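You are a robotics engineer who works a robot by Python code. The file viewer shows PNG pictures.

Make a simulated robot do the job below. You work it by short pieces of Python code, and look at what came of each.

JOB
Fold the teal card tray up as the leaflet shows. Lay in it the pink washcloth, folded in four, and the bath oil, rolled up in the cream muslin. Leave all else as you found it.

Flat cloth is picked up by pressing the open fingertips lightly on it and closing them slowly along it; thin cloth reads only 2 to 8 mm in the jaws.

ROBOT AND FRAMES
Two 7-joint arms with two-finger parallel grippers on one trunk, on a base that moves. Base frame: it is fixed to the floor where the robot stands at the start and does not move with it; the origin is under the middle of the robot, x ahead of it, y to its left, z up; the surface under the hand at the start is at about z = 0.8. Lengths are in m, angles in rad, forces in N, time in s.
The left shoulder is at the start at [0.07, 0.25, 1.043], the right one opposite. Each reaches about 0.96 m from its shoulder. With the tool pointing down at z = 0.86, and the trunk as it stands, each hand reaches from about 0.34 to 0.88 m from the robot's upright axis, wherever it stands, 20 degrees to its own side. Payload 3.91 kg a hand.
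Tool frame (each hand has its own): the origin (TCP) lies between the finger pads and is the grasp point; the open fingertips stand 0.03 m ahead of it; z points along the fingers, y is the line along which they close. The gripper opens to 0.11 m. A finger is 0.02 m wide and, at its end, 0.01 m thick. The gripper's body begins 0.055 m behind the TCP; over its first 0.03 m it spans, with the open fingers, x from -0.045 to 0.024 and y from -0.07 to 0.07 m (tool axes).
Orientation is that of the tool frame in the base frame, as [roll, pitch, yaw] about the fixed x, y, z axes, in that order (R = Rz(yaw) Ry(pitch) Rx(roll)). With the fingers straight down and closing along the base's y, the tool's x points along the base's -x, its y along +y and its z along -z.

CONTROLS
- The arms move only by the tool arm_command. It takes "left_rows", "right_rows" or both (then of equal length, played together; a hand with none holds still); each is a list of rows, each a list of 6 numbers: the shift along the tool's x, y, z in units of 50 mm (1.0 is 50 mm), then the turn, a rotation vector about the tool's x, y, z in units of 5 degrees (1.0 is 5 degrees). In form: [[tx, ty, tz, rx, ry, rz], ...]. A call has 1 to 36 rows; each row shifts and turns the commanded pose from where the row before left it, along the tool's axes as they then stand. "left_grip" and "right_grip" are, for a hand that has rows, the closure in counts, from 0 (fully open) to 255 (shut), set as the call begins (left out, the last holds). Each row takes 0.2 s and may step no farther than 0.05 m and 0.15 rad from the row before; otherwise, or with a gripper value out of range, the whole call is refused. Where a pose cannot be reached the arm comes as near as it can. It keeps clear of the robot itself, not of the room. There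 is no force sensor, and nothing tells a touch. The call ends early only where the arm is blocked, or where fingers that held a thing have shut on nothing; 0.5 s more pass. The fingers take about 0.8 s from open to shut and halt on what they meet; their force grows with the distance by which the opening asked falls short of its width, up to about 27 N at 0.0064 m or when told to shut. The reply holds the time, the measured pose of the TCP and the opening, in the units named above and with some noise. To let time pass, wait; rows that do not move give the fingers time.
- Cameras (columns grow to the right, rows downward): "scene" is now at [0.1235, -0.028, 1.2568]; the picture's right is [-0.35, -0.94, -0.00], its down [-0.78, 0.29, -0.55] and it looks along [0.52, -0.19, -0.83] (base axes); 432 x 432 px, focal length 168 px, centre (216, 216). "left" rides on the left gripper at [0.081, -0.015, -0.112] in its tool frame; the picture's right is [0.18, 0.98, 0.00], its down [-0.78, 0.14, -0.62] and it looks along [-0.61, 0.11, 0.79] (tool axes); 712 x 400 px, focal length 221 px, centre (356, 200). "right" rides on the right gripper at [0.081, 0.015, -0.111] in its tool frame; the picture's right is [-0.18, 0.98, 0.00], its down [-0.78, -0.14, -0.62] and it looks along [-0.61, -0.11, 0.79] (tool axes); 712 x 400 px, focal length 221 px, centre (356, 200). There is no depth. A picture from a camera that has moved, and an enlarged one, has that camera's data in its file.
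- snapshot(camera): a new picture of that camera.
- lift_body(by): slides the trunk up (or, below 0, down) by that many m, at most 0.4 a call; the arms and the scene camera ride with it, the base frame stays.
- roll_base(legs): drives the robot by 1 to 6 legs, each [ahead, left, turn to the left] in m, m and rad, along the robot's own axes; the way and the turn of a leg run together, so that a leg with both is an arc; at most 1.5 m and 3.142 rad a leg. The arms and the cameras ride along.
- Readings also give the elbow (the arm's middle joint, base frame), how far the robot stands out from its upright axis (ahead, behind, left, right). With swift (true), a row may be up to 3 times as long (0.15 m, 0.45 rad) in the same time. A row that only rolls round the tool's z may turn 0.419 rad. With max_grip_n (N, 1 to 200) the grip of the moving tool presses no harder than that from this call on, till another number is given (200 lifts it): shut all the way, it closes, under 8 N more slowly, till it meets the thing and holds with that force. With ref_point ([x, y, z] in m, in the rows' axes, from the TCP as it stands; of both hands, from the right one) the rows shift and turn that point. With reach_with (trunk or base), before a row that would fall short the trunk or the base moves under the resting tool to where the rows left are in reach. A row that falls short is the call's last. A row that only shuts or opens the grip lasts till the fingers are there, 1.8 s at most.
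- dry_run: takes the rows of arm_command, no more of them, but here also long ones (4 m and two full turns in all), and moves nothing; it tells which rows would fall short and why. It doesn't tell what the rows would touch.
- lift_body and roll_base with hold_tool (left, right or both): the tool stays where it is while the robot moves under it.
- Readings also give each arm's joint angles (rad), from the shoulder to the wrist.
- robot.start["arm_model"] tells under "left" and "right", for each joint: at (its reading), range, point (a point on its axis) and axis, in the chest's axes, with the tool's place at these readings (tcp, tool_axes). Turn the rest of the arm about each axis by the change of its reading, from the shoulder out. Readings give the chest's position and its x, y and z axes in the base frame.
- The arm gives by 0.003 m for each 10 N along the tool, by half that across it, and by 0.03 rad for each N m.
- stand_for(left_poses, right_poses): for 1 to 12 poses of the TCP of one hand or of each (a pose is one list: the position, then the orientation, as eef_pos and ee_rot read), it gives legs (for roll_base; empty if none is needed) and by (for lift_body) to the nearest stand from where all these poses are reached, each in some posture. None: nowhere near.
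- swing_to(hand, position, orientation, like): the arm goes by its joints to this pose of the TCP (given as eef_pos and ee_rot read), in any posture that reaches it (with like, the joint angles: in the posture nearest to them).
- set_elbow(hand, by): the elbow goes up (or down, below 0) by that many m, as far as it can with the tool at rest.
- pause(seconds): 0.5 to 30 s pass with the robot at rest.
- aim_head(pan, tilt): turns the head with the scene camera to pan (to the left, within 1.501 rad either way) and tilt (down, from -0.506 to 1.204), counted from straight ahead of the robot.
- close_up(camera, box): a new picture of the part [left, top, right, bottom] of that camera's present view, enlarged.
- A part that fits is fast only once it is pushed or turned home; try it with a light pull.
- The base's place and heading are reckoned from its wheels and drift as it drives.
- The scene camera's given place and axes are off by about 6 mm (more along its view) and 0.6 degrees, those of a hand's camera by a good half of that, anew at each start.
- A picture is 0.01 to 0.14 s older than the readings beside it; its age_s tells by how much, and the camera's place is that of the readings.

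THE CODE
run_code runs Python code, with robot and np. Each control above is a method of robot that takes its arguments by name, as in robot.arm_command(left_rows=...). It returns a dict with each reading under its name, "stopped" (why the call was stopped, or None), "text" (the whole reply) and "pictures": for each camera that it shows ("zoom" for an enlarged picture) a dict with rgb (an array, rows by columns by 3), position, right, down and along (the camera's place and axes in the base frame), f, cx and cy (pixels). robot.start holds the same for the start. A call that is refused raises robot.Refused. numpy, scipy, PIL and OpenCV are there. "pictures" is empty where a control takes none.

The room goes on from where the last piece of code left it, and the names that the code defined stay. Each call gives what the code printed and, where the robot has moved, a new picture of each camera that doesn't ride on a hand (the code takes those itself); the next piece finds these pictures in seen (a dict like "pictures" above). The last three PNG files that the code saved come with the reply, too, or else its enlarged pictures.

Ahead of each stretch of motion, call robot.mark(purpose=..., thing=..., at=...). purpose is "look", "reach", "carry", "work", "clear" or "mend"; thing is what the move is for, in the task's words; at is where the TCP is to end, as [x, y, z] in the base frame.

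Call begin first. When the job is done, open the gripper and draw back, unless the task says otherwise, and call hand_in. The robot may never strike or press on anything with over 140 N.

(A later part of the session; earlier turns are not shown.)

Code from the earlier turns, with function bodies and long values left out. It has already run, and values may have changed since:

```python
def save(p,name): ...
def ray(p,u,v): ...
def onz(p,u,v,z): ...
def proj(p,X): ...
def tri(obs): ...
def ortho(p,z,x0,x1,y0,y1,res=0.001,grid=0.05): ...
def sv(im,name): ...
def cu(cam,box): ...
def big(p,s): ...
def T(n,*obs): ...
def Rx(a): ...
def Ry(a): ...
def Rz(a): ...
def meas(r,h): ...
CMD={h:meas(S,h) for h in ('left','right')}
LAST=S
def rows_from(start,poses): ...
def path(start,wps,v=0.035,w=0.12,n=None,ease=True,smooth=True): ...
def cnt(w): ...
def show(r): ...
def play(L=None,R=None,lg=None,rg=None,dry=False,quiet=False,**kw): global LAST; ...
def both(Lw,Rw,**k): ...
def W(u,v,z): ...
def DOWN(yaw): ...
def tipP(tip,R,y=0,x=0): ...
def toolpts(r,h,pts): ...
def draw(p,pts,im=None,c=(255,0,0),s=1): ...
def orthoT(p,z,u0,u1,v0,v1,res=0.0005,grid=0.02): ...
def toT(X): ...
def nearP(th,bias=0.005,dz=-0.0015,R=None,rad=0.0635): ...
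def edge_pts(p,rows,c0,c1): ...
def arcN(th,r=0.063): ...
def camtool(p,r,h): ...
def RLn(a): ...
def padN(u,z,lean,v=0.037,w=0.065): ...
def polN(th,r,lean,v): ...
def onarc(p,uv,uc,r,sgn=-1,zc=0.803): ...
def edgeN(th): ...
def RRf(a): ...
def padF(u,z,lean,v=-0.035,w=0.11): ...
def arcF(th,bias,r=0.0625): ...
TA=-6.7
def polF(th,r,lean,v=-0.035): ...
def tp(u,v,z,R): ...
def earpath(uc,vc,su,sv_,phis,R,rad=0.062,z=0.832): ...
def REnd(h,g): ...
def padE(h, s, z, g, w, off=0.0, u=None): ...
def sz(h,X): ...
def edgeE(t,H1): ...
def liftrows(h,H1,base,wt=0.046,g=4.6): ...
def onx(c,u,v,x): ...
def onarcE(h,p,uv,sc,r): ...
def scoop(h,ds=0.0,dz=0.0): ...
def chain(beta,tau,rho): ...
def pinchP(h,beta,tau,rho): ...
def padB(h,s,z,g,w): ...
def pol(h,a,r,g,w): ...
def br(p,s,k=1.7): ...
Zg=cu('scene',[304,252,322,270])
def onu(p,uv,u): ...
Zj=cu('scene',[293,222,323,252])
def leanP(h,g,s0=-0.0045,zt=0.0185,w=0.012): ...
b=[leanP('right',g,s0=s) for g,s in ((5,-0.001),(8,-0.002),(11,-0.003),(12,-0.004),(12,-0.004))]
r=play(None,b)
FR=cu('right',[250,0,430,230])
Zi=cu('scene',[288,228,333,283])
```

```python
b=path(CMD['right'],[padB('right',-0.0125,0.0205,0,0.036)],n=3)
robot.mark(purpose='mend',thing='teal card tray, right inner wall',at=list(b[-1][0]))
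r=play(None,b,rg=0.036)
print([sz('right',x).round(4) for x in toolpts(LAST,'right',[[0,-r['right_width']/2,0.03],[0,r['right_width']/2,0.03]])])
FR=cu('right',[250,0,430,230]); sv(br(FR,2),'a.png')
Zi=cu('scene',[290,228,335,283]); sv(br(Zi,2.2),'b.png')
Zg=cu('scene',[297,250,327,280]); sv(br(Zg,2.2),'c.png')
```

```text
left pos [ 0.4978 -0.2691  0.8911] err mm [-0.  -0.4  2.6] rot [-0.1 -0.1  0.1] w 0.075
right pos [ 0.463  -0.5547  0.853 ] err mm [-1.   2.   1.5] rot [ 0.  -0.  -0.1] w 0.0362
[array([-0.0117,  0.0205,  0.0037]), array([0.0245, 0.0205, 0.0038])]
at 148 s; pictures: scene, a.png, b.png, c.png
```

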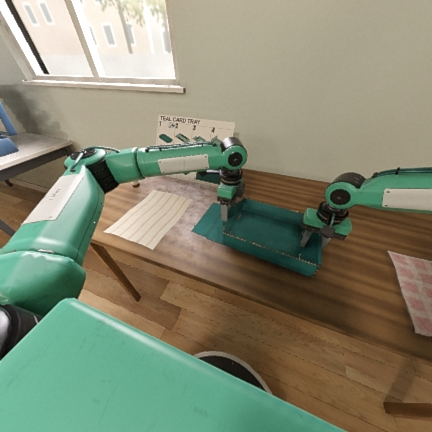

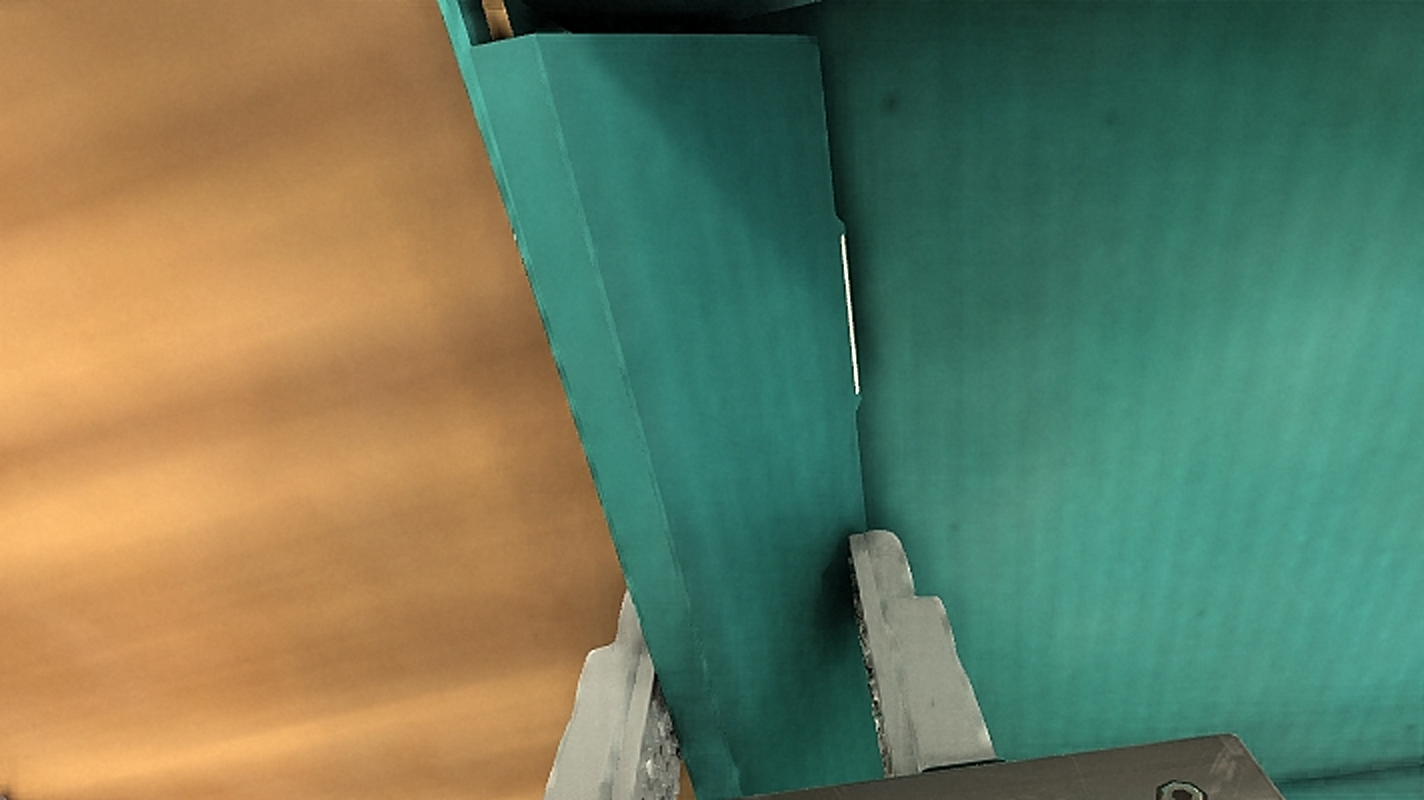

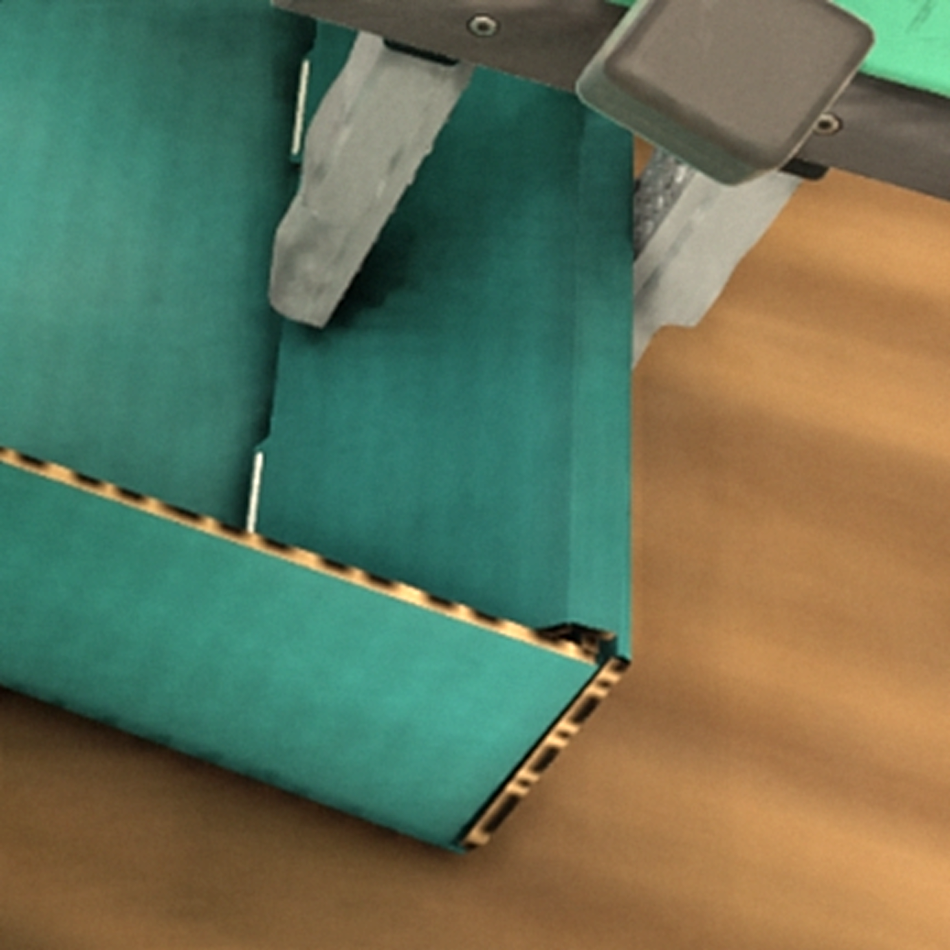

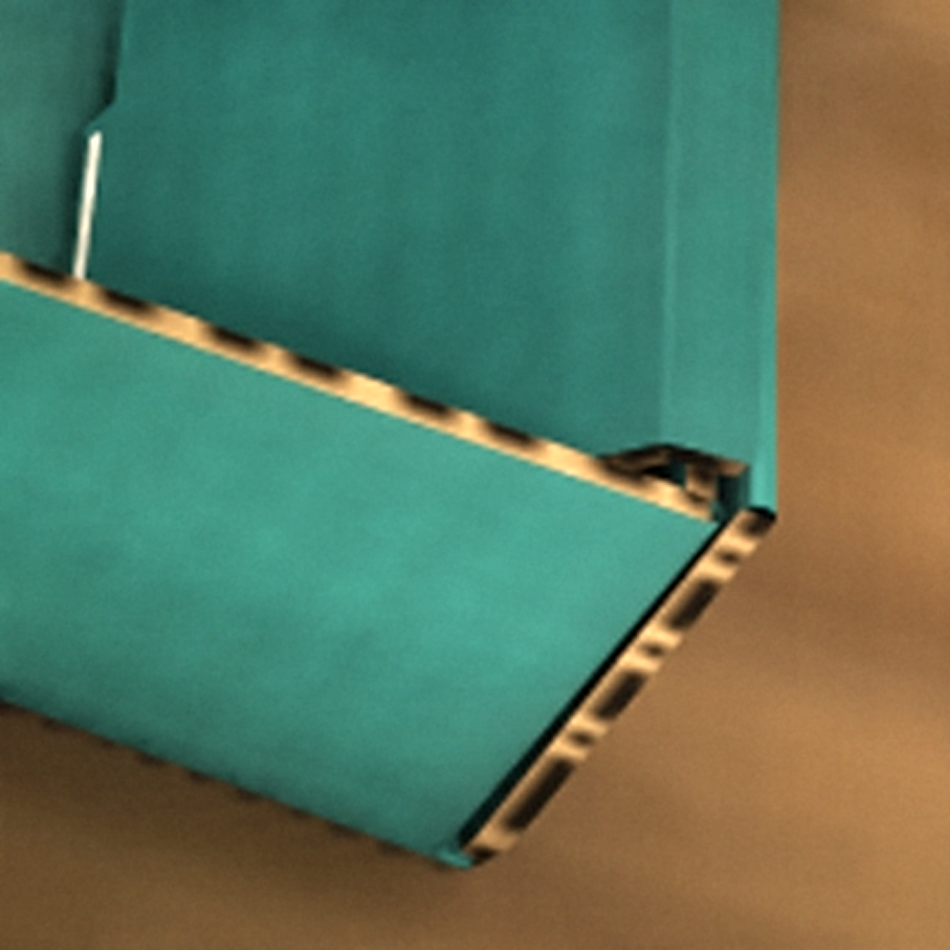

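```python
b=path(CMD['right'],[padB('right',-0.0125,0.006,-3,0.036)],n=4)
robot.mark(purpose='work',thing='teal card tray, right inner wall',at=list(b[-1][0]))
r=play(None,b)
print([sz('right',x).round(4) for x in toolpts(LAST,'right',[[0,-r['right_width']/2,0.03],[0,r['right_width']/2,0.03]])])
b=[padB('right',-0.011,0.006,g,w) for g,w in ((-2,0.030),(1,0.026),(4,0.022),(7,0.019),(10,0.016),(12,0.014))]
r=play(None,b,rg=0.0,max_grip_n=200)
print([sz('right',x).round(4) for x in toolpts(LAST,'right',[[0,-r['right_width']/2,0.03],[0,r['right_width']/2,0.03]])])
FR=cu('right',[250,0,430,230]); sv(br(FR,2),'a.png')
Zi=cu('scene',[290,228,335,283]); sv(br(Zi,2.2),'b.png')
Zg=cu('scene',[297,250,327,280]); sv(br(Zg,2.2),'c.png')
```

```text
left pos [ 0.4974 -0.2695  0.8908] err mm [-0.4 -0.8  2.3] rot [-0.1 -0.1  0. ] w 0.0752
right pos [ 0.4633 -0.5534  0.8388] err mm [-0.9  1.8  2.8] rot [-0.  0.  0.] w 0.0367
[array([-0.0122,  0.0073,  0.0039]), array([0.0244, 0.0054, 0.0039])]
left pos [ 0.4973 -0.2697  0.8911] err mm [-0.5 -1.   2.6] rot [-0.3 -0.1  0. ] w 0.076
right pos [ 0.4614 -0.57    0.8387] err mm [-0.8  2.5  0.9] rot [-2.9  0.2 -0.1] w 0.017
[array([-0.0126,  0.0052,  0.004 ]), array([0.0041, 0.0079, 0.0041])]
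at 151 s; pictures: scene, a.png, b.png, c.png
```

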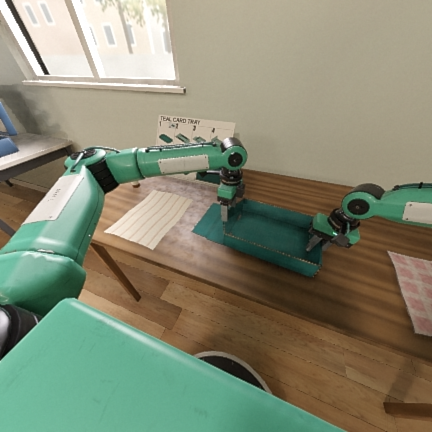

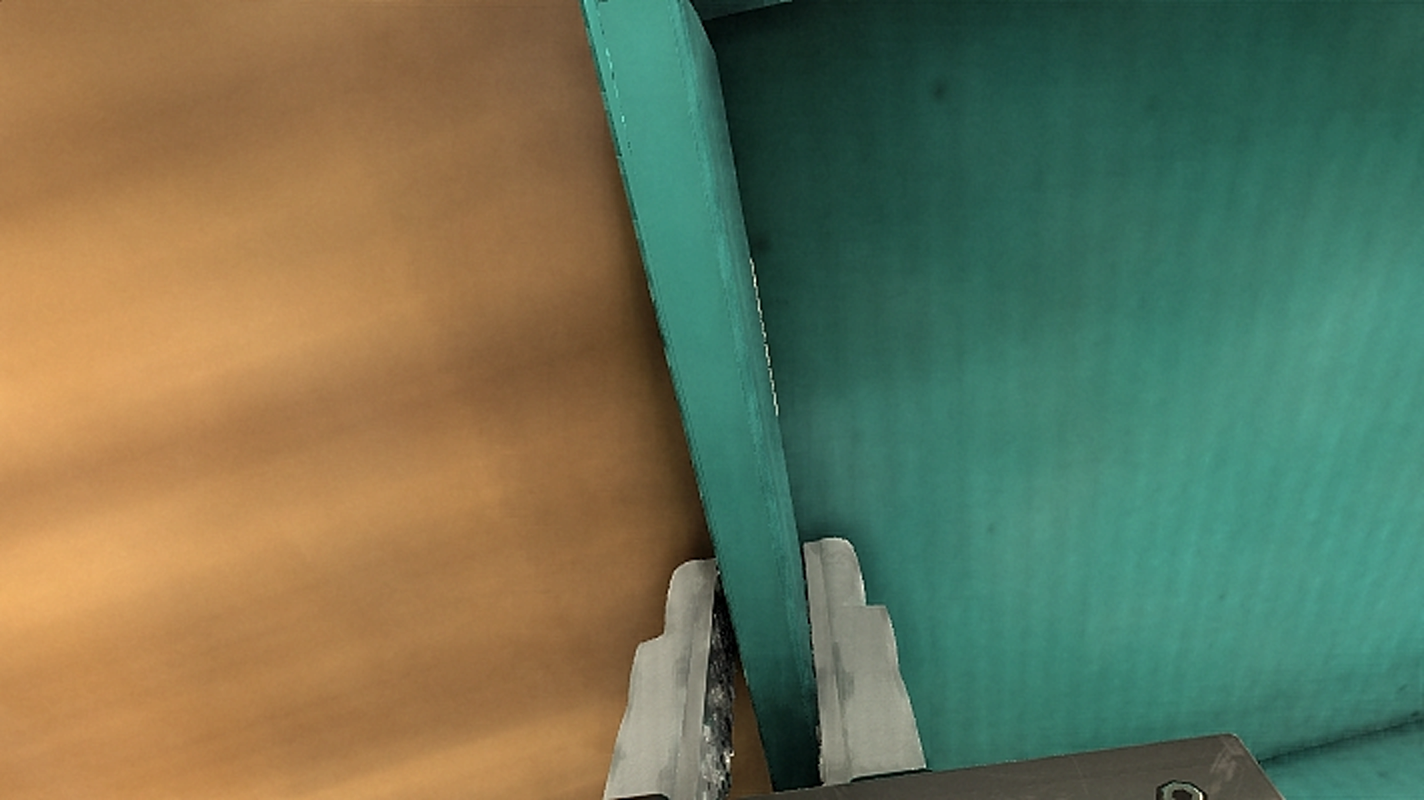

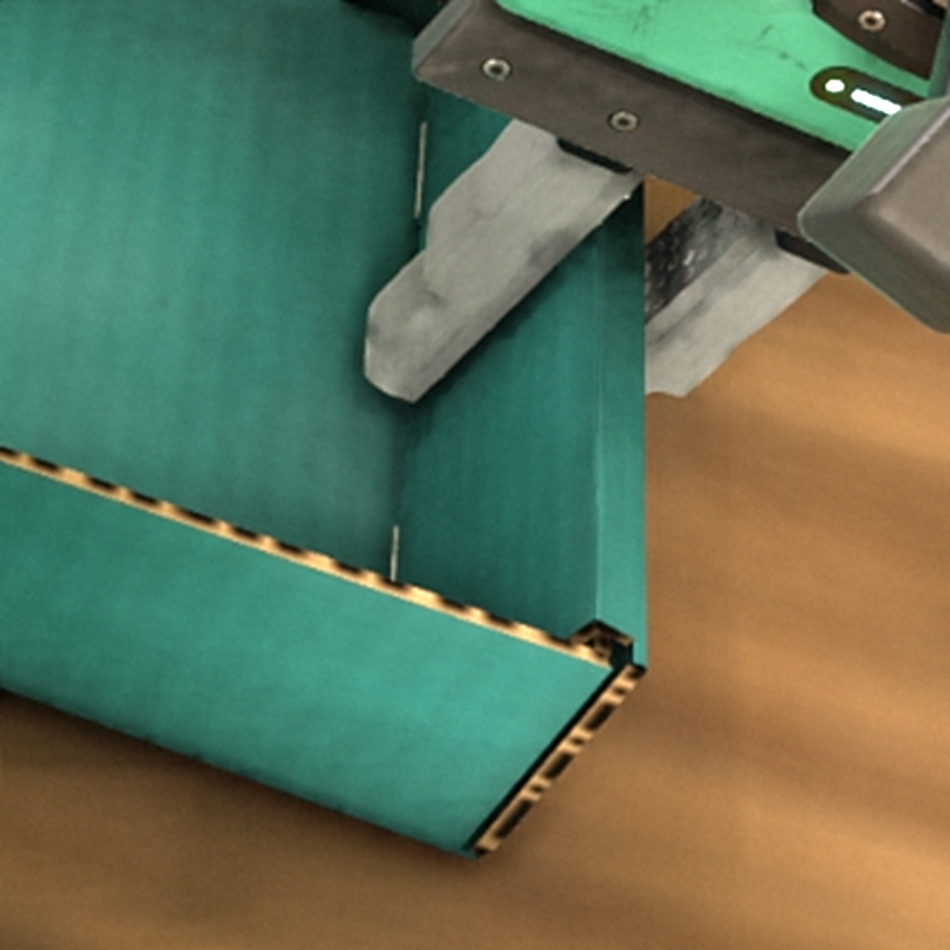

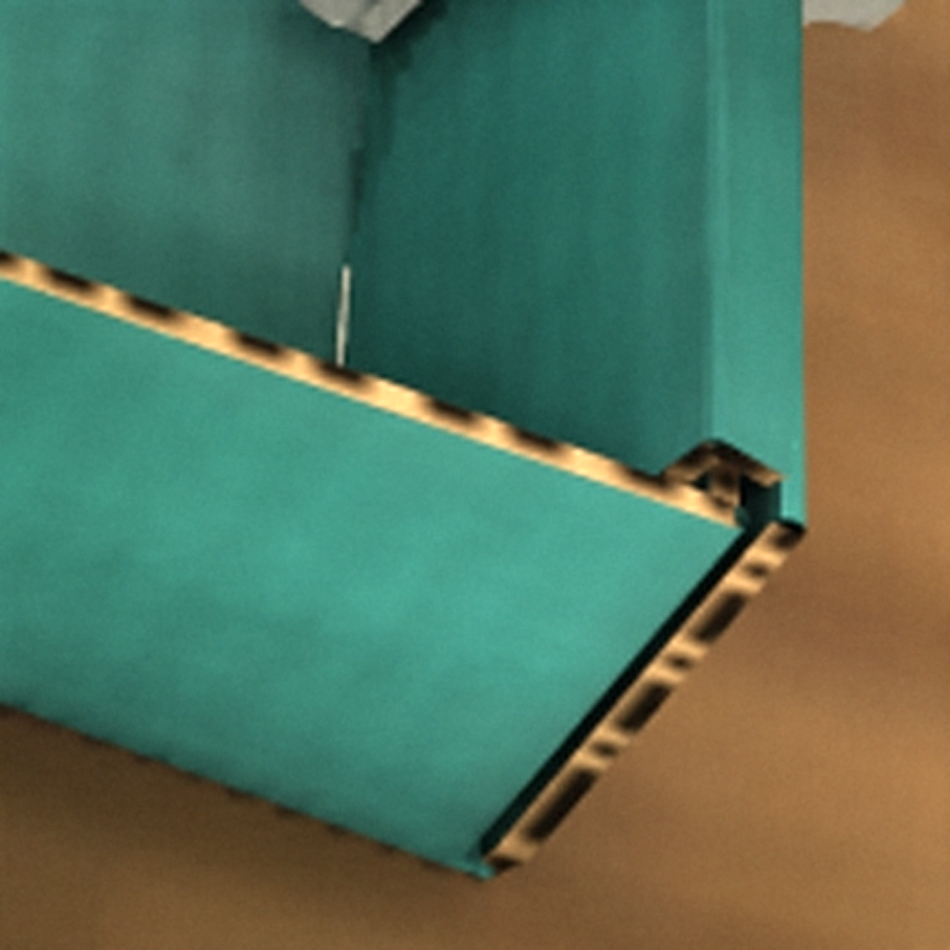

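```python
b=[padB('right',-0.011,0.006,g,0.013) for g in (8,5,3,3)]
robot.mark(purpose='work',thing='teal card tray, right inner wall',at=list(b[-1][0]))
r=play(None,b)
print([sz('right',x).round(4) for x in toolpts(LAST,'right',[[0,-r['right_width']/2,0.03],[0,r['right_width']/2,0.03]])])
FR=cu('right',[250,0,430,230]); sv(br(FR,2),'a.png')
Zi=cu('scene',[290,228,335,283]); sv(br(Zi,2.2),'b.png')
Zg=cu('scene',[297,250,327,280]); sv(br(Zg,2.2),'c.png')
```

```text
left pos [ 0.4973 -0.2694  0.89  ] err mm [-0.5 -0.7  1.5] rot [-0.1 -0.   0. ] w 0.0752
right pos [ 0.4618 -0.5664  0.8391] err mm [-0.9  1.8  1.8] rot [ 0.1 -0.1 -0.2] w 0.0152
[array([-0.0113,  0.0062,  0.004 ]), array([0.0038, 0.0071, 0.004 ])]
at 152 s; pictures: scene, a.png, b.png, c.png
```

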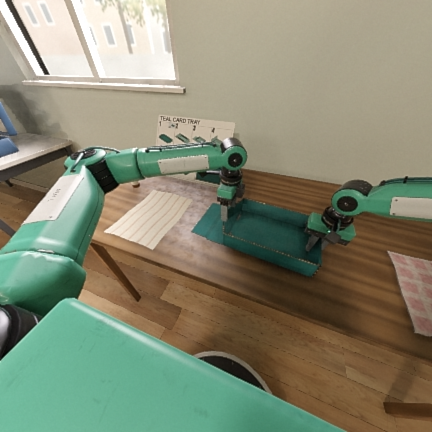

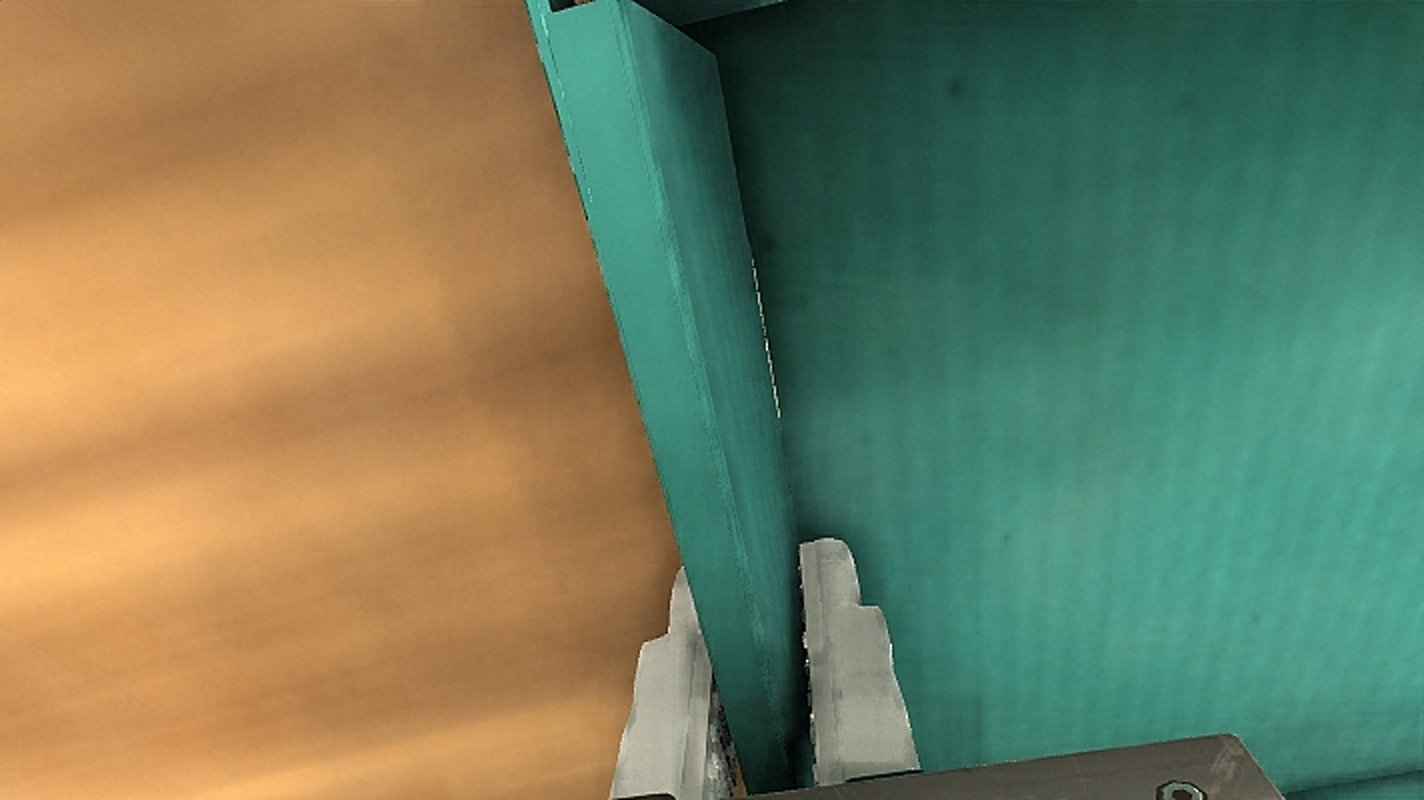

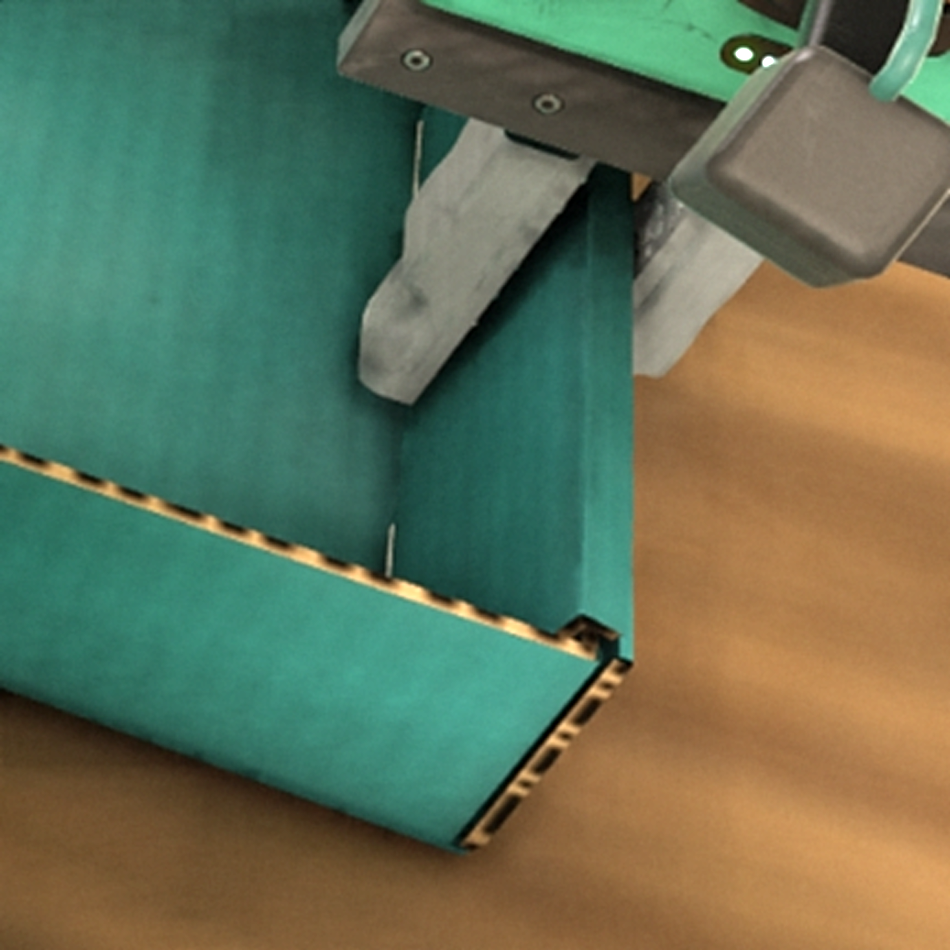

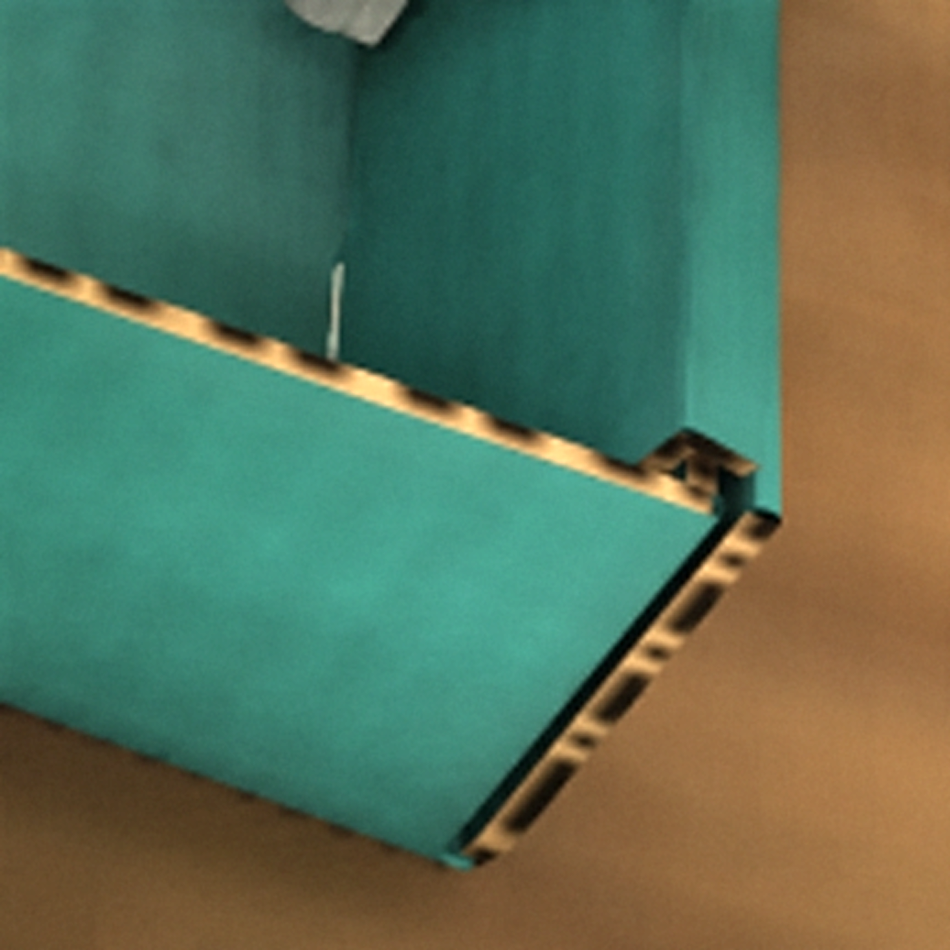

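```python
print('foot',sz('right',onz(Zg,478/2.2,860/2.2,0.8005)).round(4),'tab',sz('right',onz(Zg,339/2.2,264/2.2,0.8025)).round(4))
print('foot u',sz('right',onu(Zg,(478/2.2,860/2.2),-0.099)).round(4),'tab u',sz('right',onu(Zg,(339/2.2,264/2.2),-0.035)).round(4))
for n,uv,u in [('outer top',(765,518),-0.099),('strip H1',(752,470),-0.092),('strip H2',(690,436),-0.092)]:
    print(n,sz('right',onu(Zg,(uv[0]/2.2,uv[1]/2.2),u)).round(4))
for n,uv,z in [('bottom corner',(717,55),0.807),('tab0',(753,258),0.805),('tab1',(779,416),0.805)]:
    print(n,sz('right',onz(FR,uv[0]/2,uv[1]/2,z)).round(4))
FR2=cu('right',[320,50,400,130]); sv(br(FR2,2,2.5),'a.png')
PL=robot.snapshot(camera='left')['pictures']['left']; save(PL,'b.png')
```

```text
foot [-0.0148 -0.002  -0.0986] tab [ 0.0012  0.     -0.0366]
foot u [-0.0146 -0.0015 -0.099 ] tab u [ 0.0006 -0.0019 -0.035 ]
outer top [-0.015   0.0602 -0.099 ]
strip H1 [-0.0151  0.0573 -0.092 ]
strip H2 [-0.0095  0.059  -0.092 ]
bottom corner [ 0.0049  0.0045 -0.0826]
tab0 [ 0.0051  0.0025 -0.0559]
tab1 [ 0.0048  0.0025 -0.0291]
at 152 s; pictures: a.png, b.png
```

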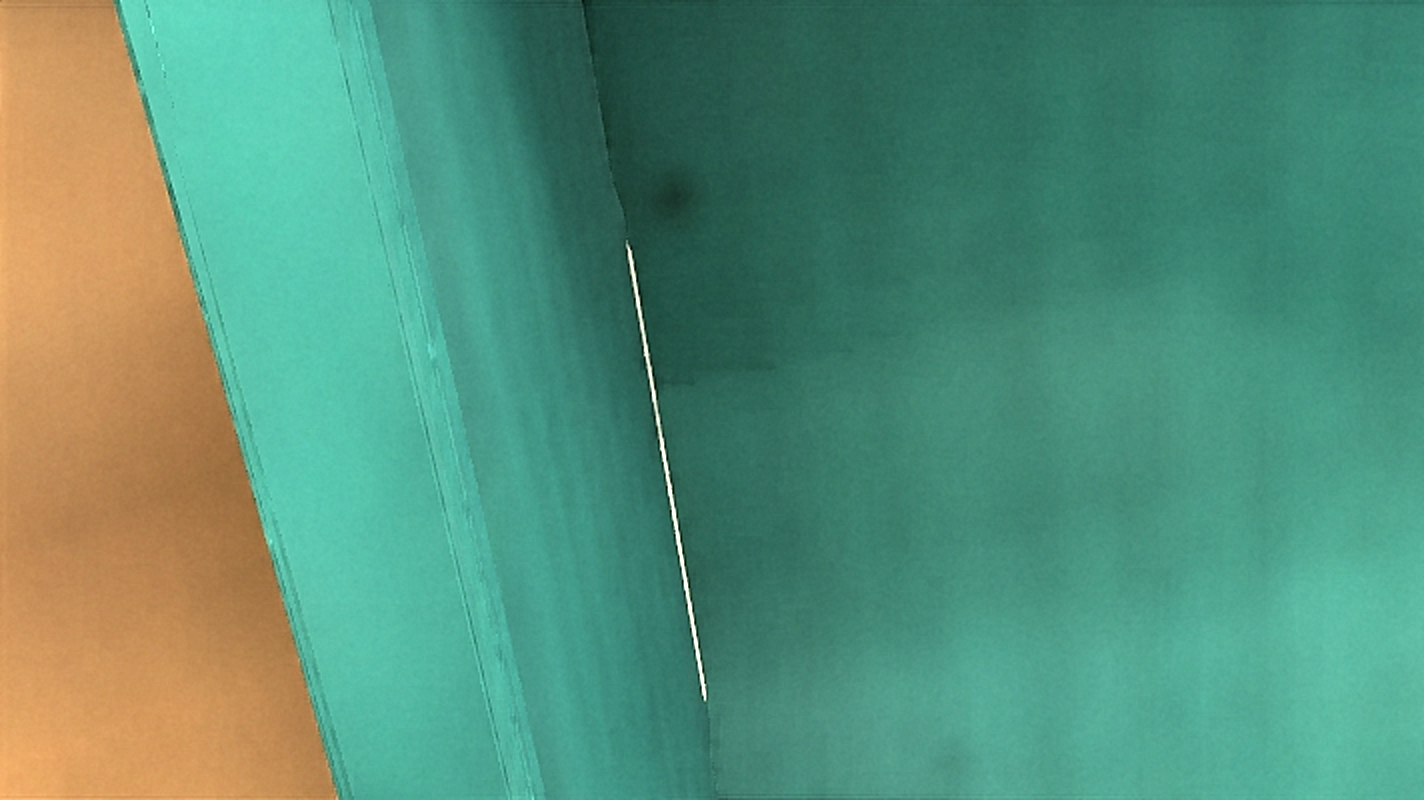

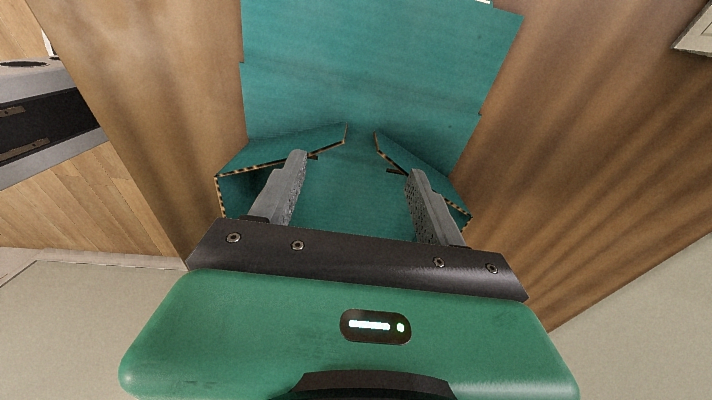

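```python
def innerP(h,s,z,g,w):
    a=np.radians(g); return padB(h,s-w*np.cos(a),z-w*np.sin(a),g,w)
b=[innerP('right',0.0035,0.007,g,w) for g,w in ((-1,0.016),(-5,0.019),(-7,0.021))]+[innerP('right',s,0.007,g,w) for s,g,w in ((0.003,-2,0.016),(0.0015,3,0.013),(0.001,5,0.012),(0.001,5,0.012))]
robot.mark(purpose='work',thing='teal card tray, right inner wall',at=list(b[-1][0]))
r=play(None,b)
print([sz('right',x).round(4) for x in toolpts(LAST,'right',[[0,-r['right_width']/2,0.03],[0,r['right_width']/2,0.03]])])
FR=cu('right',[250,0,430,230]); sv(br(FR,2),'a.png')
Zi=cu('scene',[290,228,335,283]); sv(br(Zi,2.2),'b.png')
Zg=cu('scene',[297,250,327,280]); sv(br(Zg,2.2),'c.png')
```

```text
left pos [ 0.497  -0.2694  0.8904] err mm [-0.8 -0.7  1.9] rot [-0.3  0.   0. ] w 0.076
right pos [ 0.4614 -0.5664  0.8386] err mm [-1.1  3.3  1.2] rot [-3.   0.5 -0.2] w 0.0103
[array([-0.0095,  0.0059,  0.0035]), array([0.0007, 0.0063, 0.0035])]
at 154 s; pictures: scene, a.png, b.png, c.png
```

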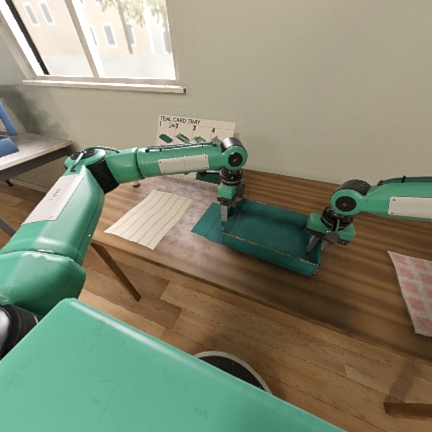

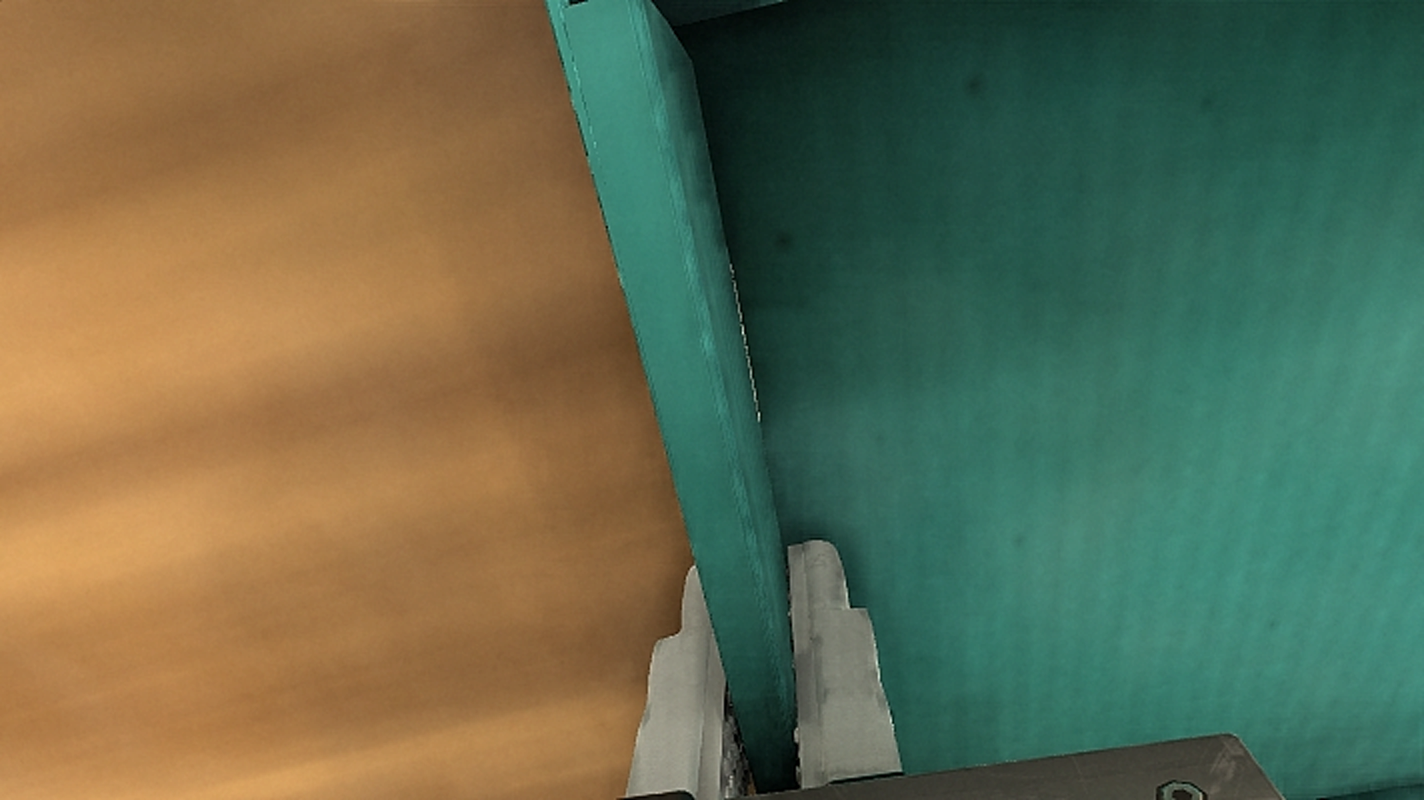

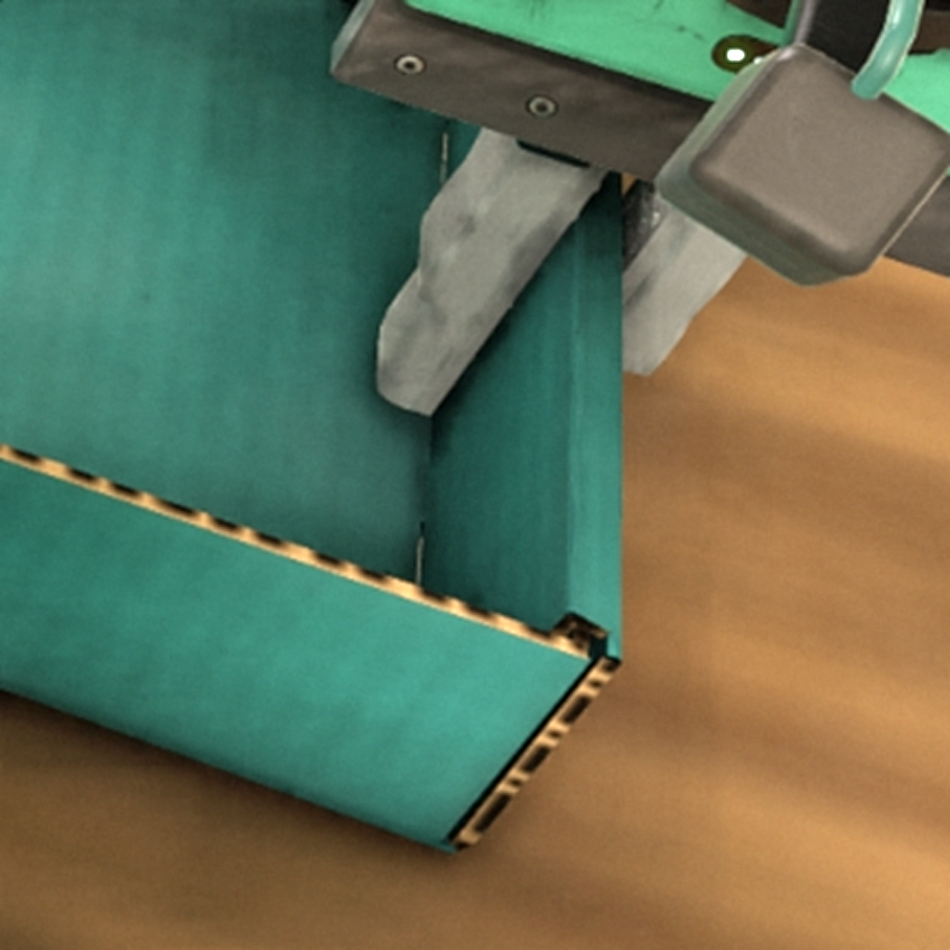

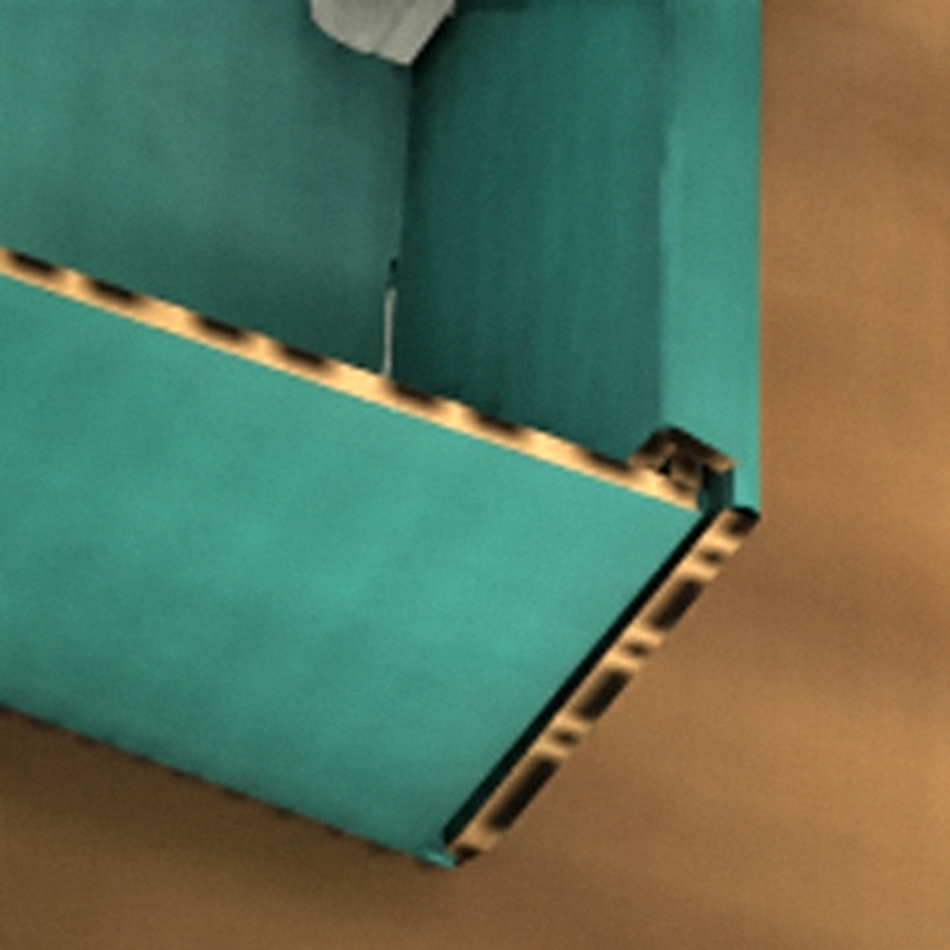

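```python
b=[padB('right',-0.0095,0.0055,g,0.0095) for g in (2,0,-1.5,-1.5)]
robot.mark(purpose='work',thing='teal card tray, right inner wall',at=list(b[-1][0]))
r=play(None,b)
print([sz('right',x).round(4) for x in toolpts(LAST,'right',[[0,-r['right_width']/2,0.03],[0,r['right_width']/2,0.03]])])
FR=cu('right',[250,0,430,230]); sv(br(FR,2),'a.png')
Zi=cu('scene',[290,228,335,283]); sv(br(Zi,2.2),'b.png')
Zg=cu('scene',[297,250,327,280]); sv(br(Zg,2.2),'c.png')
```

```text
left pos [ 0.4969 -0.2693  0.8897] err mm [-0.9 -0.6  1.2] rot [-0.1 -0.   0. ] w 0.0755
right pos [ 0.4626 -0.5643  0.8386] err mm [-0.3  1.8  2.2] rot [ 0.6 -0.1 -0.2] w 0.009
[array([-0.0082,  0.0062,  0.0045]), array([0.0008, 0.006 , 0.0045])]
at 155 s; pictures: scene, a.png, b.png, c.png
```

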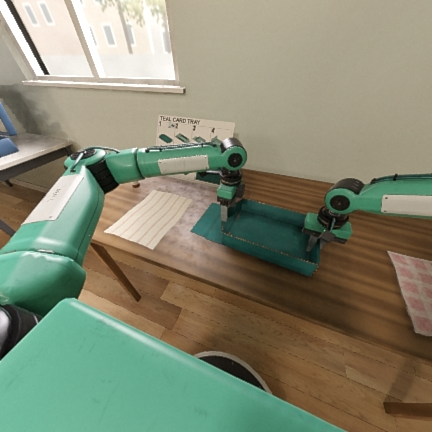

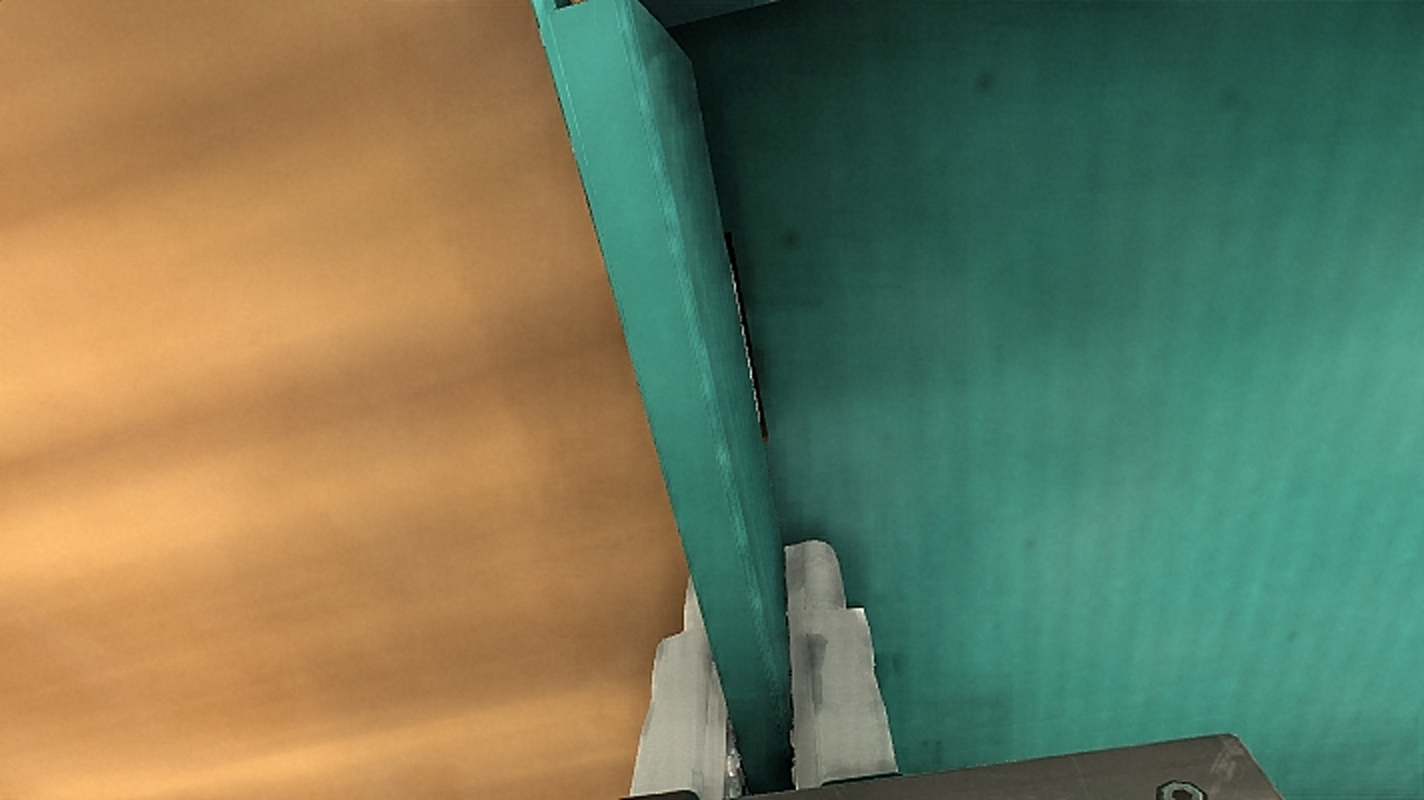

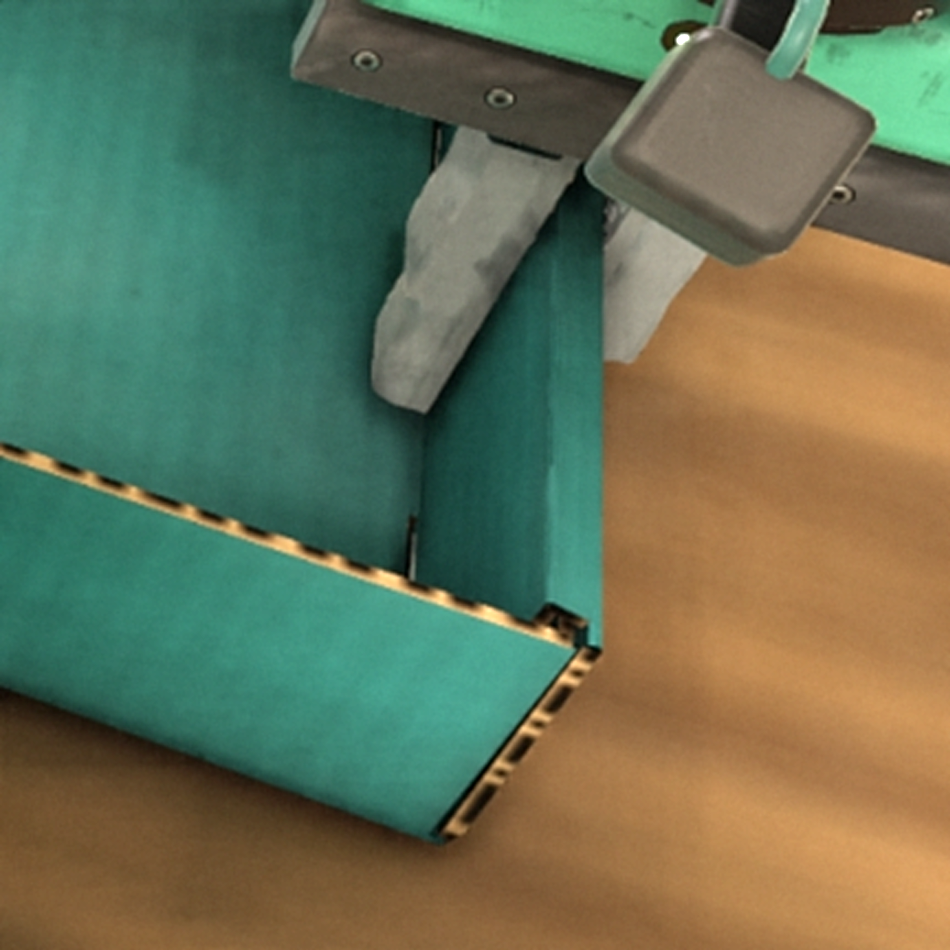

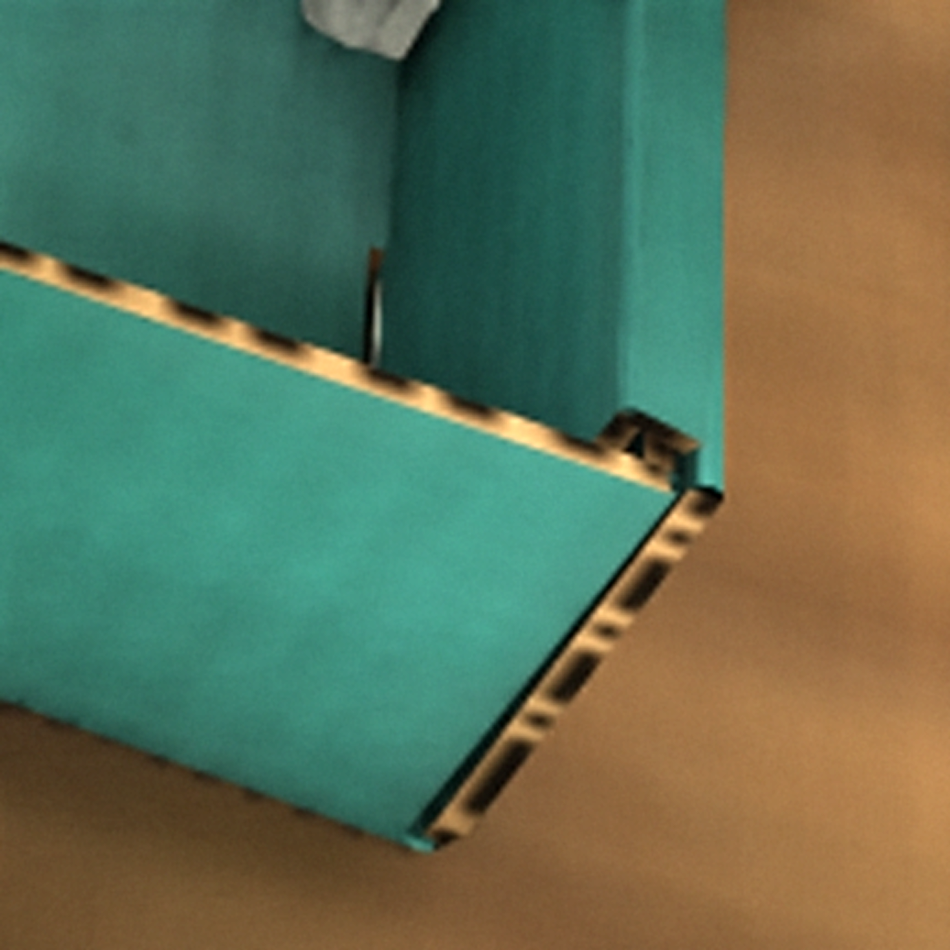

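```python
r=play(None,[padB('right',-0.0095,0.0055,-1,0.0095)]*3,max_grip_n=7)
FR=cu('right',[250,0,430,230]); sv(br(FR,2),'a.png')
Zi=cu('scene',[290,228,335,283]); sv(br(Zi,2.2),'b.png')
Zg=cu('scene',[297,250,327,280]); sv(br(Zg,2.2),'c.png')
print(r['text'])
```

```text
left pos [ 0.497  -0.2692  0.8896] err mm [-0.8 -0.5  1.1] rot [-0.1 -0.   0. ] w 0.0752
right pos [ 0.4624 -0.5641  0.8385] err mm [-0.5  2.3  2.1] rot [ 0.2 -0.1  0.1] w 0.0092
time: 155.4
left_eef_pos: [0.497, -0.2692, 0.8896]
left_ee_rot: [3.141, 0.002, 1.454]
left_width: 0.0752
left_joint angles: [1.611, 0.632, -1.524, 1.758, 1.614, -1.632, -0.52]
left_elbow: [0.33, 0.0631, 1.0582]
right_eef_pos: [0.4624, -0.5641, 0.8385]
right_ee_rot: [-3.128, 0.001, 3.027]
right_width: 0.0092
right_joint angles: [2.012, 0.546, -2.183, 1.843, 1.852, -1.143, 1.197]
right_elbow: [0.2811, -0.8489, 1.1829]
right joints allow a turn about the tool's z of: [1.92, -4.189]
trunk travel left (down, up): [-0.478, 0.462]
robot x, y, heading: [-0.091, -0.3894, -0.04]
stands out: [0.64, 0.29, 0.54, 0.53]
chest position: [-0.0889, -0.3907, 1.0428]
chest axes: [[0.9992, -0.0392, -0.0039], [0.0392, 0.9992, 0.0002], [0.0038, -0.0004, 1.0]]
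head pan, tilt: [0.353, 0.752]
at 155 s; pictures: scene, a.png, b.png, c.png
```

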